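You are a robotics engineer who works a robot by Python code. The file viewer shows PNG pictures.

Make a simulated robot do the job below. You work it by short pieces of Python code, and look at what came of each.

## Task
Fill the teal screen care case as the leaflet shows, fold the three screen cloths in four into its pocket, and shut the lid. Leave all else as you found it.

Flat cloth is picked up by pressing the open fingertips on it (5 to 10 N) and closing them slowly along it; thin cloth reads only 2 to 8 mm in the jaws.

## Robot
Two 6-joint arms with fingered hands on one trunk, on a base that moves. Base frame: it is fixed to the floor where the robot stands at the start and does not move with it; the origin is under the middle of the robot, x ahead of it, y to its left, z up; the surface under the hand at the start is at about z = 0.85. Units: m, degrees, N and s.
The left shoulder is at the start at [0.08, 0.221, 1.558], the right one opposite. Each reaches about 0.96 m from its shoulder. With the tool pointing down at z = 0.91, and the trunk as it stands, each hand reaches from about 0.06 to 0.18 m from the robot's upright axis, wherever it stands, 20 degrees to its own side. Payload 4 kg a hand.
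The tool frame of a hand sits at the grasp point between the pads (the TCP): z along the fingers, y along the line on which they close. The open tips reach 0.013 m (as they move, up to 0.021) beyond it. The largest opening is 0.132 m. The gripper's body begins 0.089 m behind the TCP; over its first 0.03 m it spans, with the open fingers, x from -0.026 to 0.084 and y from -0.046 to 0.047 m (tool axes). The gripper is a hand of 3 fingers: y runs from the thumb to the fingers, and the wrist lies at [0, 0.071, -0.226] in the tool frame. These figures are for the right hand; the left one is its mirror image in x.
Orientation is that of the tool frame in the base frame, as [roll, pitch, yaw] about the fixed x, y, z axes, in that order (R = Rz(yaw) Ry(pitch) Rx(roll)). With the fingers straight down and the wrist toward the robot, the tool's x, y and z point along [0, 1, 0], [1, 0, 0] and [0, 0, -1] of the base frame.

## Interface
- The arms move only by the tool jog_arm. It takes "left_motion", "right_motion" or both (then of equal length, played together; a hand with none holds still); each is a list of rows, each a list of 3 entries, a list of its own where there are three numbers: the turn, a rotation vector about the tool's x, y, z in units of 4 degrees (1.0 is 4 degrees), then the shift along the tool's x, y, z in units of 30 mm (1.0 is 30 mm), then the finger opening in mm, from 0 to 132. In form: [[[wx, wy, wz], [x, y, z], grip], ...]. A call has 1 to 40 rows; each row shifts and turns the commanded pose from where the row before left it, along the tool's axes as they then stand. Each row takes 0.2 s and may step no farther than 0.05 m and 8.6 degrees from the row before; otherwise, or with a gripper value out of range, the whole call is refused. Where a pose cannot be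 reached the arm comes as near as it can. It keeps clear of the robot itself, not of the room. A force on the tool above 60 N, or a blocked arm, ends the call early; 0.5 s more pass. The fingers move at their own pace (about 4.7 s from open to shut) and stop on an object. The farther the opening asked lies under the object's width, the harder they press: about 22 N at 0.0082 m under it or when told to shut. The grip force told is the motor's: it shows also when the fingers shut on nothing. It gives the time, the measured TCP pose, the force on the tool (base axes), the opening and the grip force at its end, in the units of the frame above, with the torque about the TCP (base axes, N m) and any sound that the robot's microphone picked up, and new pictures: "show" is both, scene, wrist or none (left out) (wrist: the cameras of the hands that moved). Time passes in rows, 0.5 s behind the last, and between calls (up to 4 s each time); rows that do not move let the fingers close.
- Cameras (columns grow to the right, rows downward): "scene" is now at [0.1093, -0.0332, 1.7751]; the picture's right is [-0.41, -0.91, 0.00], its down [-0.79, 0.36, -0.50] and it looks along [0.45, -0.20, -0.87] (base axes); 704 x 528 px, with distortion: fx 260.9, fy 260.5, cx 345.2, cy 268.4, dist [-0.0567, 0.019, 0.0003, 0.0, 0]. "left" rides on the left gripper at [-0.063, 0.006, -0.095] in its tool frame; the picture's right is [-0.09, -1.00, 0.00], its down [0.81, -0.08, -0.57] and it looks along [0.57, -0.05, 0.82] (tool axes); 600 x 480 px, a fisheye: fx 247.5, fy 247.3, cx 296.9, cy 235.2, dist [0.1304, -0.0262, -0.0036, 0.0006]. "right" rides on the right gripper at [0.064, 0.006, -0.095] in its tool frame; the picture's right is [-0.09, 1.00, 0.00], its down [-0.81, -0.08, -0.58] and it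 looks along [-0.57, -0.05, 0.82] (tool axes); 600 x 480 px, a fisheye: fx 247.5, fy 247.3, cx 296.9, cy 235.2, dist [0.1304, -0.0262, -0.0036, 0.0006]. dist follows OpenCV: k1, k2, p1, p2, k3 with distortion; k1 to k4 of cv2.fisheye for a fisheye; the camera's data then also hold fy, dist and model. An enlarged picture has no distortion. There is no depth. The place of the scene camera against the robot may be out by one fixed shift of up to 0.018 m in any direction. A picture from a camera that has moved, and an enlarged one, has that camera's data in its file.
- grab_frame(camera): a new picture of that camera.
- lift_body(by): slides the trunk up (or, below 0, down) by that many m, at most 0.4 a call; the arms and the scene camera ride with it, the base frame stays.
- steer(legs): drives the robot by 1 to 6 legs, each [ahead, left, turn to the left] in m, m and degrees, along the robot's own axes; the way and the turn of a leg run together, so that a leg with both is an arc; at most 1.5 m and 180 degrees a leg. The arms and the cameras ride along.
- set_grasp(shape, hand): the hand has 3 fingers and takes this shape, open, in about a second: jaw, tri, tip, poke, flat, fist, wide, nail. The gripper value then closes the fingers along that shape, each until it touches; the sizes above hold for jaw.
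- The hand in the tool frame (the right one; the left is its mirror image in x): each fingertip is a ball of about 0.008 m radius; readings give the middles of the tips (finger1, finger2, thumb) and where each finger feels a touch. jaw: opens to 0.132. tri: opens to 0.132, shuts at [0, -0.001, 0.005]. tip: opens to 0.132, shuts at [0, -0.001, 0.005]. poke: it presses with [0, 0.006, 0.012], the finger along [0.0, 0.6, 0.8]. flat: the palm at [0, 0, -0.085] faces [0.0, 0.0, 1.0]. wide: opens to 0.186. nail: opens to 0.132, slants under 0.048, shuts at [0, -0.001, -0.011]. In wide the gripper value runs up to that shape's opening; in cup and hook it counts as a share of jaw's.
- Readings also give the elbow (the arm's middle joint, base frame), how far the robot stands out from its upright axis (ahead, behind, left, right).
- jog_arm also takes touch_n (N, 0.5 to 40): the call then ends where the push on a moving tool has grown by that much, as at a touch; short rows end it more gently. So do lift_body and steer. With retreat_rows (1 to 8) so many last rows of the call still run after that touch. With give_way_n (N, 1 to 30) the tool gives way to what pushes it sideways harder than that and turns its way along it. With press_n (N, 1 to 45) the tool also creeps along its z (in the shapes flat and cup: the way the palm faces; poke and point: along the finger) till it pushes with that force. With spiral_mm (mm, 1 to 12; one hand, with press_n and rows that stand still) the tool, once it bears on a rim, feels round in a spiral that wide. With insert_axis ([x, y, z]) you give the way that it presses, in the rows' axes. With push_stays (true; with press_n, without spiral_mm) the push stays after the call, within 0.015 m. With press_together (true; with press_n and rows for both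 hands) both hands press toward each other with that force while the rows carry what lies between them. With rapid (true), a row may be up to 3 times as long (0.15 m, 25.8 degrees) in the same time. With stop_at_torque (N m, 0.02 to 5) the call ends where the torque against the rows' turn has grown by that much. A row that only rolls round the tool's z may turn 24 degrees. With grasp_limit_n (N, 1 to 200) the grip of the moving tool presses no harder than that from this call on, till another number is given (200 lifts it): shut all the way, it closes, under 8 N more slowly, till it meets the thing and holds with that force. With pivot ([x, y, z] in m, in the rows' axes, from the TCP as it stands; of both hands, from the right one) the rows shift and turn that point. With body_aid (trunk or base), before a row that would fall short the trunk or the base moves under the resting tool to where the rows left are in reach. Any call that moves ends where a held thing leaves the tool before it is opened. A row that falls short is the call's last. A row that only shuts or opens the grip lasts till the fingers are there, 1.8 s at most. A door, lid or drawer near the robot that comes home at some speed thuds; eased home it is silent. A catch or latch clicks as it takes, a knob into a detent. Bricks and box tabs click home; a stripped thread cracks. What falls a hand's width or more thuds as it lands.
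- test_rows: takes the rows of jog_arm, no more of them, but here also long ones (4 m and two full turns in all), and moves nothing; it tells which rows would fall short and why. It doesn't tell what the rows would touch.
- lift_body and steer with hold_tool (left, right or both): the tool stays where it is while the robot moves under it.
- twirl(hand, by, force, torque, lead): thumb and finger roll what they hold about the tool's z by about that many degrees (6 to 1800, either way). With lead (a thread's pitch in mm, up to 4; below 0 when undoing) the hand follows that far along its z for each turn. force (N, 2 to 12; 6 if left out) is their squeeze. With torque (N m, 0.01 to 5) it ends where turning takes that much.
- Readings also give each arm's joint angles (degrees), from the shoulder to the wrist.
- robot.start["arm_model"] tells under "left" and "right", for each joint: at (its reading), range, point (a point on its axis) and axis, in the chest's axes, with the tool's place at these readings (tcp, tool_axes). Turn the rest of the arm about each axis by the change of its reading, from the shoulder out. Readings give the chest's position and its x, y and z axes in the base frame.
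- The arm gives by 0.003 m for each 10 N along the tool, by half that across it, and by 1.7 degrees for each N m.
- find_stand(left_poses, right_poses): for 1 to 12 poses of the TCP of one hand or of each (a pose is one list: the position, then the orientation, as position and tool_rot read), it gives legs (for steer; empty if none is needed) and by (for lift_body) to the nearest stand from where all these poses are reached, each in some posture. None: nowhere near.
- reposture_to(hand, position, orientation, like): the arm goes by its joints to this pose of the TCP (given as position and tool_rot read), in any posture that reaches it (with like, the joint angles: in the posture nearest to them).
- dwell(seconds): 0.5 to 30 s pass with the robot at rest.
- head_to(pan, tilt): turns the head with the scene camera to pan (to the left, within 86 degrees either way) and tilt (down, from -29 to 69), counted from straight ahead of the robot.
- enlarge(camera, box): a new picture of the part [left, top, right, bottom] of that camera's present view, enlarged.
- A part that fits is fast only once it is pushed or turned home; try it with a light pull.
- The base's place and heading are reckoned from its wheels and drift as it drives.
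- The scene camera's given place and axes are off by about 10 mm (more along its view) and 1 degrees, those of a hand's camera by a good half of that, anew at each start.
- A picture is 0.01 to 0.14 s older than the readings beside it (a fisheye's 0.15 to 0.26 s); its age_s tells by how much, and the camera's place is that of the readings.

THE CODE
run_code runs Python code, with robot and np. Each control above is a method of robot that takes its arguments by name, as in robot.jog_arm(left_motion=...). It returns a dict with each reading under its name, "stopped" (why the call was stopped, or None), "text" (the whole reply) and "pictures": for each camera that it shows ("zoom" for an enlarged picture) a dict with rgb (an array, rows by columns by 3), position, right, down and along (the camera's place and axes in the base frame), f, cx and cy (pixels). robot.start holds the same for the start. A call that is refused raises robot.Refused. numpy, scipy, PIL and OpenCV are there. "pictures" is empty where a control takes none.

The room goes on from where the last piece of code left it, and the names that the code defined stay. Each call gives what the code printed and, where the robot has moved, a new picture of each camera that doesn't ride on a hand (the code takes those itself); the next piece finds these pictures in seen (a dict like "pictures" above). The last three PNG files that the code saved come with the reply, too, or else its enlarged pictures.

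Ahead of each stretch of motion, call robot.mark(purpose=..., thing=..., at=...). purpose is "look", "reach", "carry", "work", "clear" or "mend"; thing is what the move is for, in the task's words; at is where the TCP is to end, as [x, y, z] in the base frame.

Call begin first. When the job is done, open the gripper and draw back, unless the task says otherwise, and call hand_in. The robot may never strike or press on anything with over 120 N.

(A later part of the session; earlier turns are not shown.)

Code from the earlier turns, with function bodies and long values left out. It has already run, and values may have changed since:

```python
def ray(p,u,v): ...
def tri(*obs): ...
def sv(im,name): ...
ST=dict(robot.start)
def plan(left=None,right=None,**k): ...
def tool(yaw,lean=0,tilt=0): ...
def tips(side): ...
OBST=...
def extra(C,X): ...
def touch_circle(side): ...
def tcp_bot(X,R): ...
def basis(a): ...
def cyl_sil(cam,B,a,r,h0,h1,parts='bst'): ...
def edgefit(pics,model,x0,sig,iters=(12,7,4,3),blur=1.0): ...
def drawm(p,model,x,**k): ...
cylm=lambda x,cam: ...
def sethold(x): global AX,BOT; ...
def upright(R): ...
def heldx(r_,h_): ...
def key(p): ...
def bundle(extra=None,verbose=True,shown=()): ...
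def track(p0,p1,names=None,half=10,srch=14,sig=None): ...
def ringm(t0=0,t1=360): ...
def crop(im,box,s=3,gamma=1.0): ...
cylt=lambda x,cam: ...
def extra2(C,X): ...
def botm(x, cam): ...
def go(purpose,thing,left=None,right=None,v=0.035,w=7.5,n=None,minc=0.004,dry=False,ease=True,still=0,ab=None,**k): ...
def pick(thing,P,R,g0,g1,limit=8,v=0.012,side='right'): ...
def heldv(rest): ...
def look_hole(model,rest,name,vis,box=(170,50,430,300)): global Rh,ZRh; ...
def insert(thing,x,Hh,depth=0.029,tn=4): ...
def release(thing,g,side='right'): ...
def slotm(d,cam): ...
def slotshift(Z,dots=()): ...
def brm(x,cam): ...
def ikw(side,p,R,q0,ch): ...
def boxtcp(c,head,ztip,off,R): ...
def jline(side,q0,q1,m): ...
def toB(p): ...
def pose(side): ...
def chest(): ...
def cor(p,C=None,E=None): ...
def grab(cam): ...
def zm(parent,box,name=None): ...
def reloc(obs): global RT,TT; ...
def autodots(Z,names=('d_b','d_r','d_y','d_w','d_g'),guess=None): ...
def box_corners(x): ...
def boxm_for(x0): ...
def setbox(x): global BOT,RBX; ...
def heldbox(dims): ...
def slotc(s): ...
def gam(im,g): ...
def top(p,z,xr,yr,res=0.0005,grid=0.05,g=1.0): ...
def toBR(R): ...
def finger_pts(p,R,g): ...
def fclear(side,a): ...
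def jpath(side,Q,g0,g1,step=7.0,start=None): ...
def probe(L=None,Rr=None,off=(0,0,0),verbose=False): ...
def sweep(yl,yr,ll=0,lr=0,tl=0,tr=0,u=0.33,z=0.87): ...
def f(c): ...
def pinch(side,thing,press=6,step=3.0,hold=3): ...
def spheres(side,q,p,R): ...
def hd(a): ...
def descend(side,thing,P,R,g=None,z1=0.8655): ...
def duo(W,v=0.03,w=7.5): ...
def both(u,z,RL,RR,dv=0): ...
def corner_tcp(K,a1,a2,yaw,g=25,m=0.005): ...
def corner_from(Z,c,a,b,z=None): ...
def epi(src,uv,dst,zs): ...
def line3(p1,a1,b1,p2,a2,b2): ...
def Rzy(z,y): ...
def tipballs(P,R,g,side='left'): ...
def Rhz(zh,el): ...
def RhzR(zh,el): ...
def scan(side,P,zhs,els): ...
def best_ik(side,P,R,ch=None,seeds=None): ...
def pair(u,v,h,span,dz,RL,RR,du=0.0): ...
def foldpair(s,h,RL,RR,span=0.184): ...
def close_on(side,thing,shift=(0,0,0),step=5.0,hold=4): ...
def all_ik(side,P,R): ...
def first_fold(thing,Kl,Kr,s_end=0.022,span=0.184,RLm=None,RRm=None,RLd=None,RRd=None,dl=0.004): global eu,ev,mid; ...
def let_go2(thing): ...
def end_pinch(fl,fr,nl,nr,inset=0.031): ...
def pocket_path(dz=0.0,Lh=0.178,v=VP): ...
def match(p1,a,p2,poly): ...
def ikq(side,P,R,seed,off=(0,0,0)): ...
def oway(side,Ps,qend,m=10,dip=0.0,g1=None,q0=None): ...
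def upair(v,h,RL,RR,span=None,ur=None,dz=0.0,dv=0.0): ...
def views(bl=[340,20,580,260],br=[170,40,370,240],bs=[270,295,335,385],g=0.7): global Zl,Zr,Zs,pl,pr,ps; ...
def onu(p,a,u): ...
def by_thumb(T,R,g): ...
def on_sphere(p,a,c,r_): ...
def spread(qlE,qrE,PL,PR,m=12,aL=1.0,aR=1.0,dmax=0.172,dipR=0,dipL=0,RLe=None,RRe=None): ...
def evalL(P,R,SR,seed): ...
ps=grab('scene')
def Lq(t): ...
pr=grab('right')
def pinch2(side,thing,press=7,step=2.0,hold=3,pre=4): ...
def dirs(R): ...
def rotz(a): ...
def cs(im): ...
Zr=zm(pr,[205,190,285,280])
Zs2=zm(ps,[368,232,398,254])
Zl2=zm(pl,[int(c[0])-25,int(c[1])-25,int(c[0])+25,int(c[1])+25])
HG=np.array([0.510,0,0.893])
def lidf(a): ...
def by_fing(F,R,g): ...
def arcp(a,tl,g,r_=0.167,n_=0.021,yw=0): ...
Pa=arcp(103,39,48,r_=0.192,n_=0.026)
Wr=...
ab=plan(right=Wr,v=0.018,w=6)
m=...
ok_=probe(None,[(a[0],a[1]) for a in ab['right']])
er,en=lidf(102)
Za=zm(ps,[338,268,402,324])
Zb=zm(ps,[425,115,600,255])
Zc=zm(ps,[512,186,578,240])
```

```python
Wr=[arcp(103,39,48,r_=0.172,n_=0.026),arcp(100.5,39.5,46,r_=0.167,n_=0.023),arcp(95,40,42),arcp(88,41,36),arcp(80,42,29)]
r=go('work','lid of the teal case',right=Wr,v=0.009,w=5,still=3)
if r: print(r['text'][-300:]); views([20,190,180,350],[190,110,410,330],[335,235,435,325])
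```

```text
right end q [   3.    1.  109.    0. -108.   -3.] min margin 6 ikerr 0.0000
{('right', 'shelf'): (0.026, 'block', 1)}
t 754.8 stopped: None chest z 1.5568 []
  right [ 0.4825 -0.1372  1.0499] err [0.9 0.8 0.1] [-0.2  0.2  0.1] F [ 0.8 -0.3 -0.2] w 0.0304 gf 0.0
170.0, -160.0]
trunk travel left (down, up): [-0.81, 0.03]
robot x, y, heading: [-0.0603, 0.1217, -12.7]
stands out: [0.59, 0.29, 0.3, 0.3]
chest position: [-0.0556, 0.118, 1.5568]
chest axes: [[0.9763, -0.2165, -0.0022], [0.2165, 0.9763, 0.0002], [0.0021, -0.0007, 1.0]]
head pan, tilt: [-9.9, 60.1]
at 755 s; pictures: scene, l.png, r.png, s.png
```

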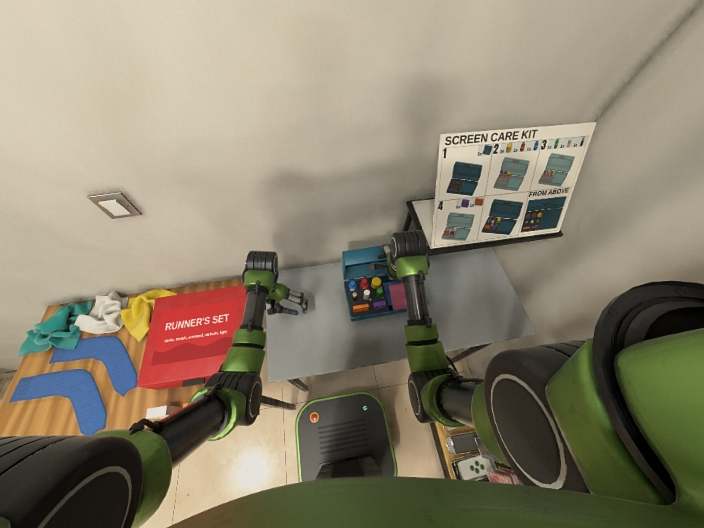

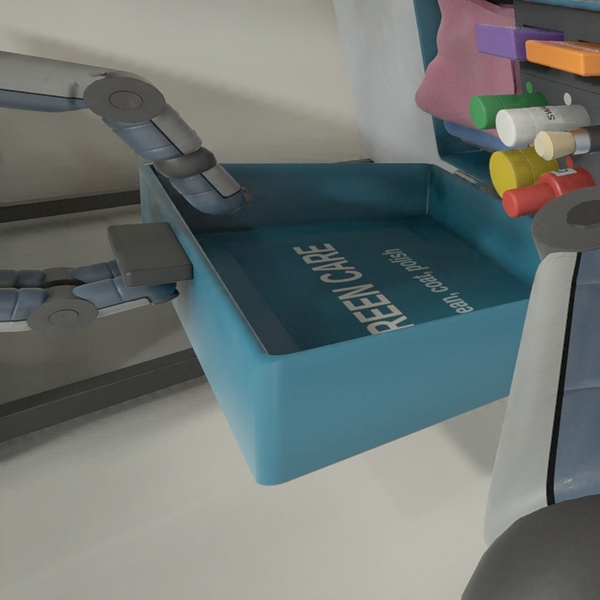

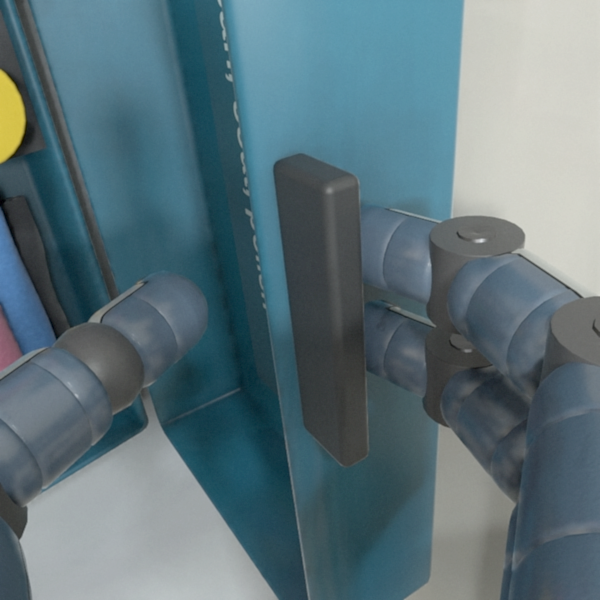

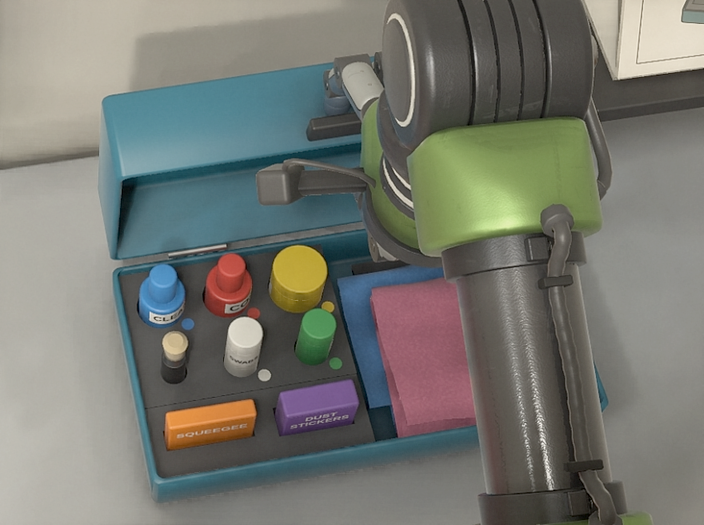

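```python
Wr=[arcp(72,42.5,22),arcp(64,43,17),arcp(56,44,14),arcp(48,46,12),arcp(40,49,11),arcp(31,53,11),arcp(22,58,11),arcp(12,63,11)]
ab=plan(right=Wr,v=0.011,w=5); ok_=probe(None,[(a[0],a[1]) for a in ab['right']]); print(ok_)
if ok_=='ok':
    r=go('work','lid of the teal case',ab=ab,still=3,minc=0.0)
    if r: print(r.get('right_touch')); views([60,80,260,280],[170,110,410,350],[335,260,435,335])
```

```text
ok
right end q [  7. -30. 108.   3. -55.  -8.] min margin 7 ikerr 0.0000
{('right', 'shelf'): (0.03, 'block', 1)}
t 759.8 stopped: None chest z 1.5568 ['right_touch: [[0.0107, 0.0058, 0.0056], [-0.012, 0.0046, 0.0063], [-0.0002, -0.0041, 0.0021]]']
  right [ 0.3411 -0.1377  0.9379] err [ 0.6  0.3 -0.6] [ 0.2 -0.3 -0.2] F [ 1.9 -0.8  0.5] w 0.0106 gf 0.0
[[0.0107, 0.0058, 0.0056], [-0.012, 0.0046, 0.0063], [-0.0002, -0.0041, 0.0021]]
at 760 s; pictures: scene, l.png, r.png, s.png
```

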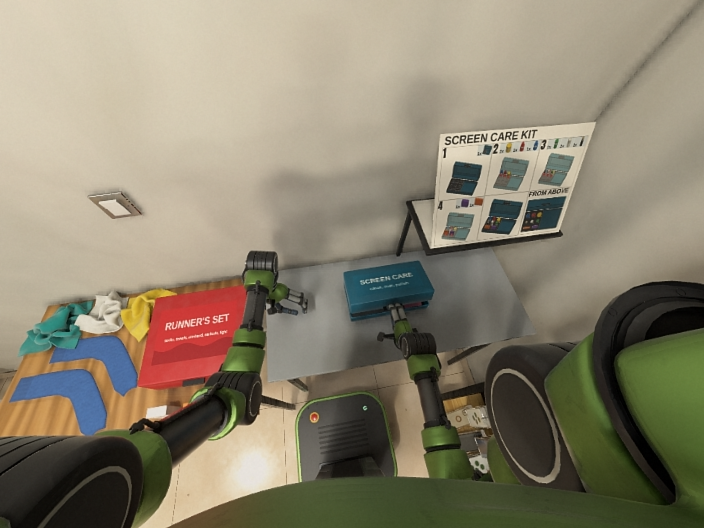

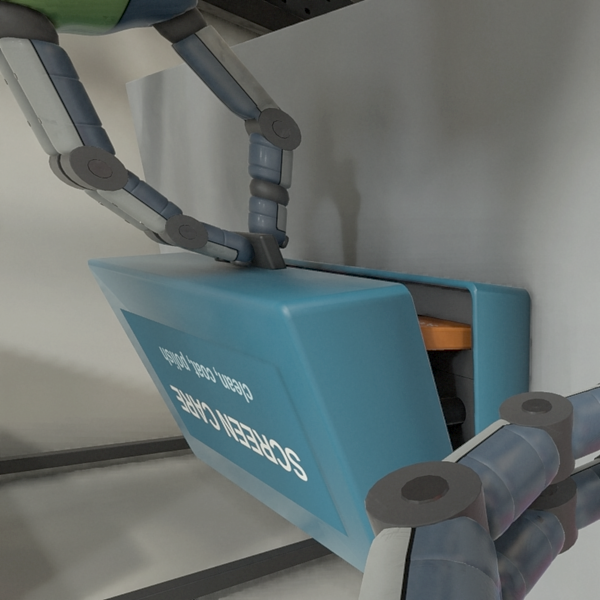

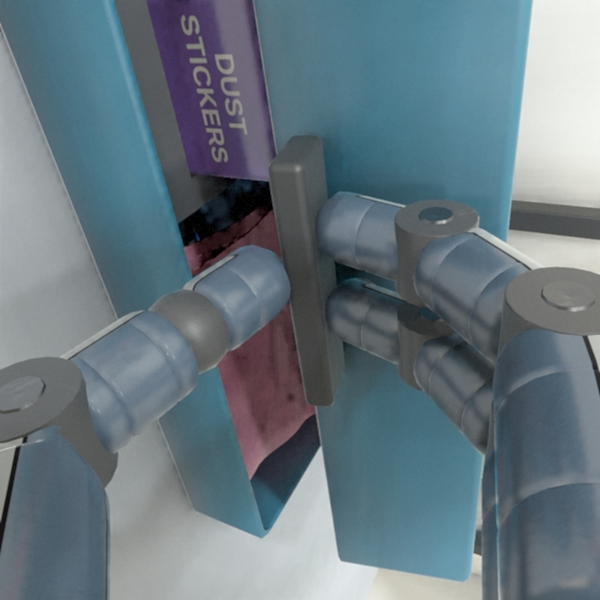

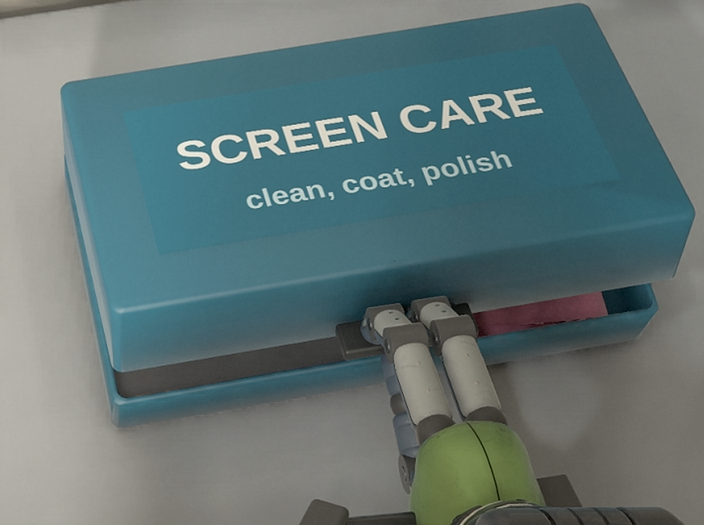

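```python
Wr=[arcp(6,64,11),arcp(2,64,12),arcp(0,64,13),arcp(-1.8,64,14)]
ab=plan(right=Wr,v=0.005,w=5); ok_=probe(None,[(a[0],a[1]) for a in ab['right']]); print(ok_)
if ok_=='ok':
    r=go('work','lid of the teal case',ab=ab,still=2,minc=-0.01,touch_n=14)
    if r: print(r.get('right_touch'),r.get('sound'),r['text'][-400:],tips('right')); views([60,80,260,280],[170,110,410,350],[335,260,435,335])
```

```text
ok
right end q [  7. -29.  99.   4. -47.  -9.] min margin 36 ikerr 0.0000
{('right', 'table'): (0.008, 'thumbIP', 10), ('right', 'items'): (0.042, 'pip', 10)}
t 762.8 stopped: None chest z 1.5568 ['right_touch: [[0.0107, 0.0079, 0.0072], [-0.0113, 0.0082, 0.0067], -]', 'heard: click']
  right [ 0.3304 -0.1379  0.9002] err [-0.9  0.1  2.7] [ 0.1 -0.2 -0.2] F [-0.8 -1.2  8.3] w 0.0139 gf 0.1
[[0.0107, 0.0079, 0.0072], [-0.0113, 0.0082, 0.0067], None] None 6]
right_elbow: [-0.172, -0.062, 1.212]
right joints allow a turn about the tool's z of: [20.0, -160.0]
trunk travel left (down, up): [-0.81, 0.03]
robot x, y, heading: [-0.0603, 0.1217, -12.7]
stands out: [0.58, 0.29, 0.3, 0.3]
chest position: [-0.0579, 0.1188, 1.5568]
chest axes: [[0.9763, -0.2165, -0.0006], [0.2165, 0.9763, 0.0], [0.0006, -0.0001, 1.0]]
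head pan, tilt: [-9.9, 60.1]
heard: click [[ 0.3407 -0.126   0.9107]
 [ 0.3407 -0.1505  0.9111]
 [ 0.3278 -0.1376  0.888 ]]
at 763 s; pictures: scene, l.png, r.png, s.png
```

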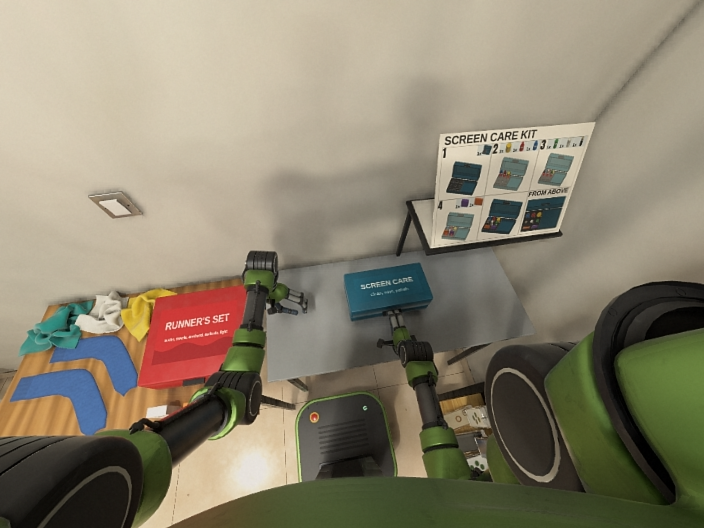

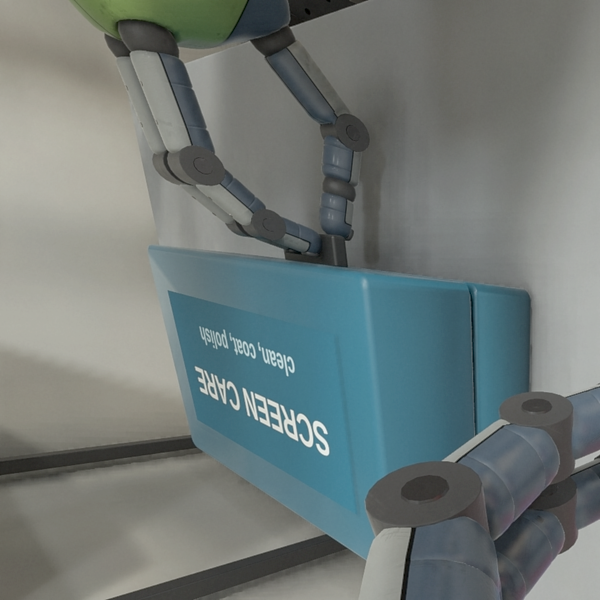

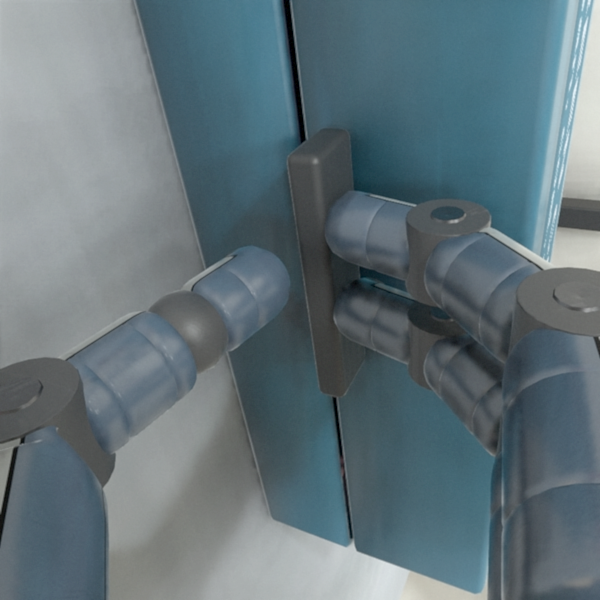

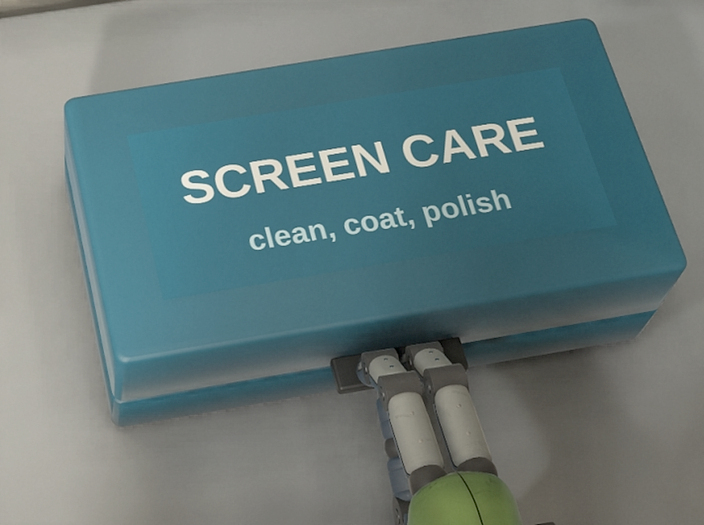

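```python
p,R=pose('right')
Wr=[(p+[-0.006,0,0.003],tool(0,0,63),18),(p+[-0.022,0.002,0.012],tool(-3,0,57),24),([0.30,-0.13,0.96],tool(-10,0,47),45),([0.295,-0.12,1.04],tool(-14,0,46),60)]
ab=plan(right=Wr,v=0.014,w=5); ok_=probe(None,[(a[0],a[1]) for a in ab['right']]); print(ok_)
if ok_=='ok':
    r=go('clear','lid of the teal case',ab=ab,still=3,minc=0.0)
    if r: print(r['text'][-120:]); views([110,110,270,270],[60,0,460,380],[325,245,455,345])
```

```text
ok
right end q [ -8. -30. 132.  -2. -96.  21.] min margin 15 ikerr 0.0000
{('right', 'table'): (0.015, 'thumbIP', 1)}
t 766.2 stopped: None chest z 1.5568 []
  right [ 0.2955 -0.1196  1.0377] err [ 0.5  0.4 -2.3] [0.  0.5 0.6] F [-0.2 -0.5 -0.3] w 0.0597 gf 0.2

chest axes: [[0.9763, -0.2165, -0.0013], [0.2165, 0.9763, 0.0002], [0.0012, -0.0005, 1.0]]
head pan, tilt: [-9.9, 60.1]
at 766 s; pictures: scene, l.png, r.png, s.png
```

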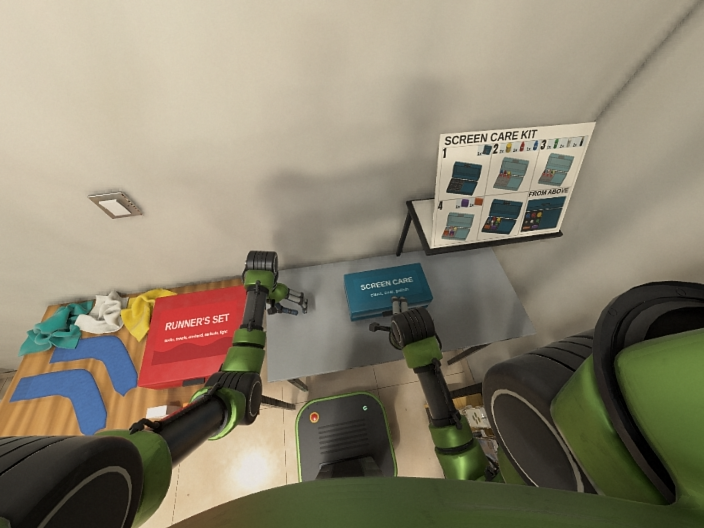

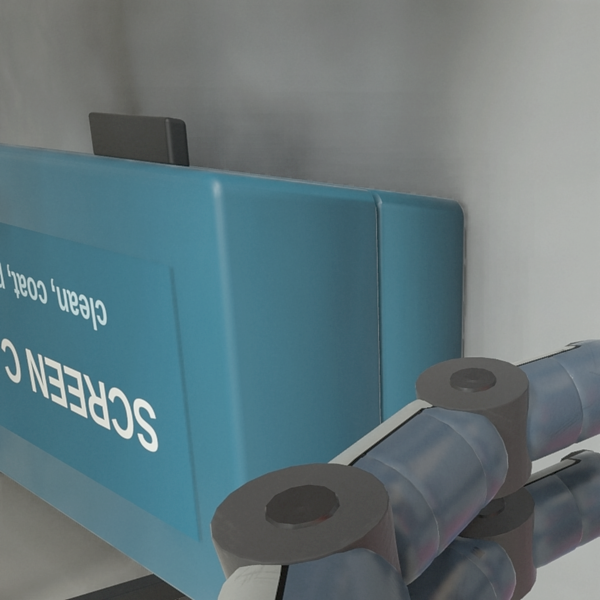

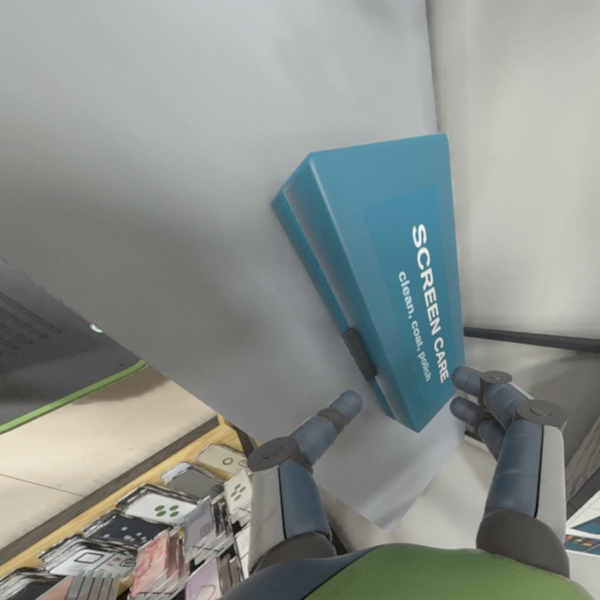

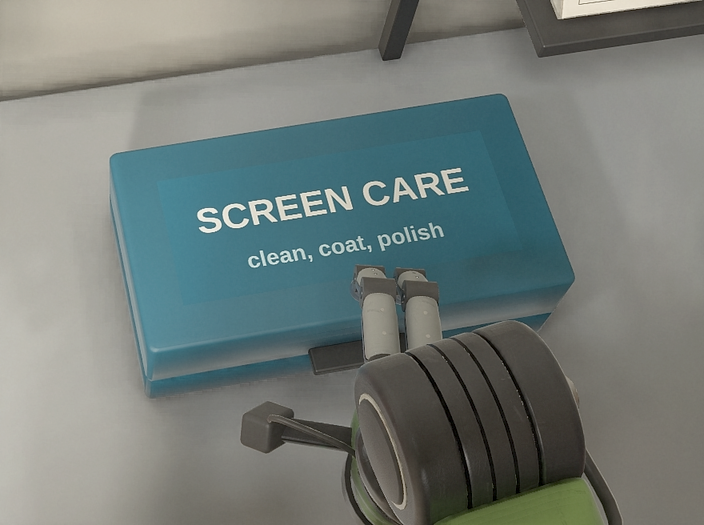

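```python
sv(robot.start['pictures']['scene']['rgb'],'l.png')
Za=zm(ps,[0,240,280,460]); sv(gam(Za['rgb'],0.85),'s.png')
Zb=zm(pr,[250,130,400,310]); sv(gam(Zb['rgb'],0.7),'r.png')
print(ST['left_grip_width'],ST['right_grip_width'],pose('left')[0],pose('right')[0])
```

```text
0.0215 0.0597 [0.3877 0.1817 0.9559] [ 0.2955 -0.1196  1.0377]
at 766 s; pictures: l.png, s.png, r.png
```

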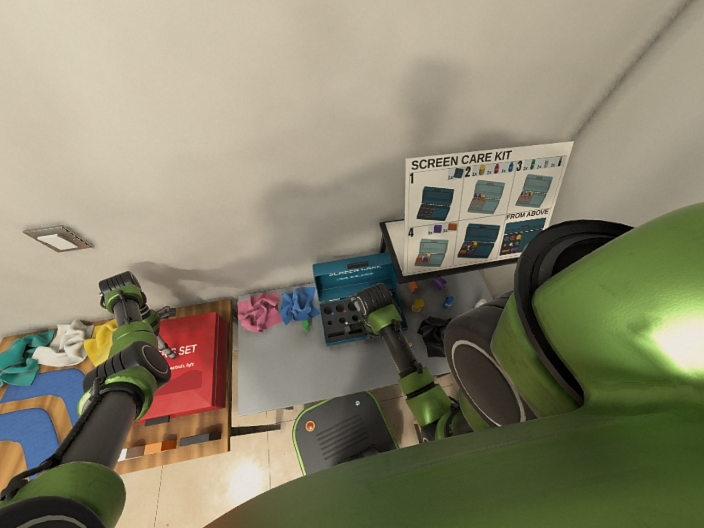

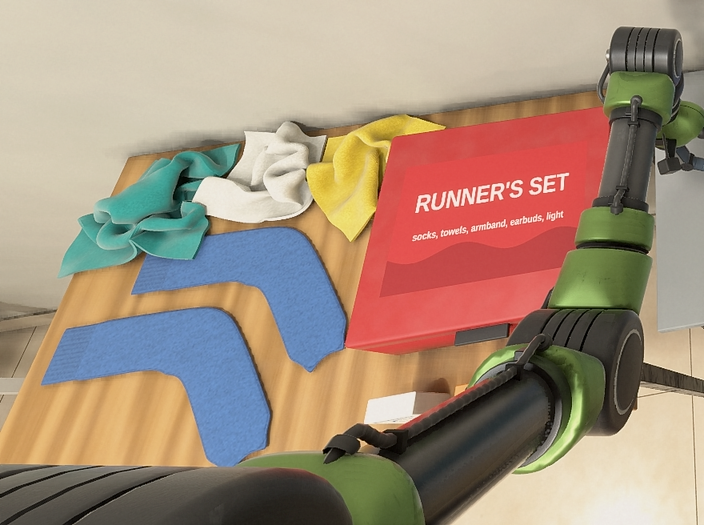

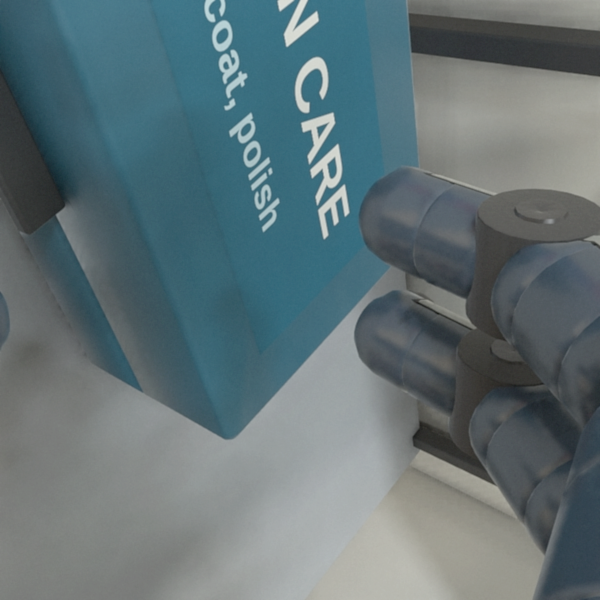

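Request:
hand_in()

```text
Handed in.
```

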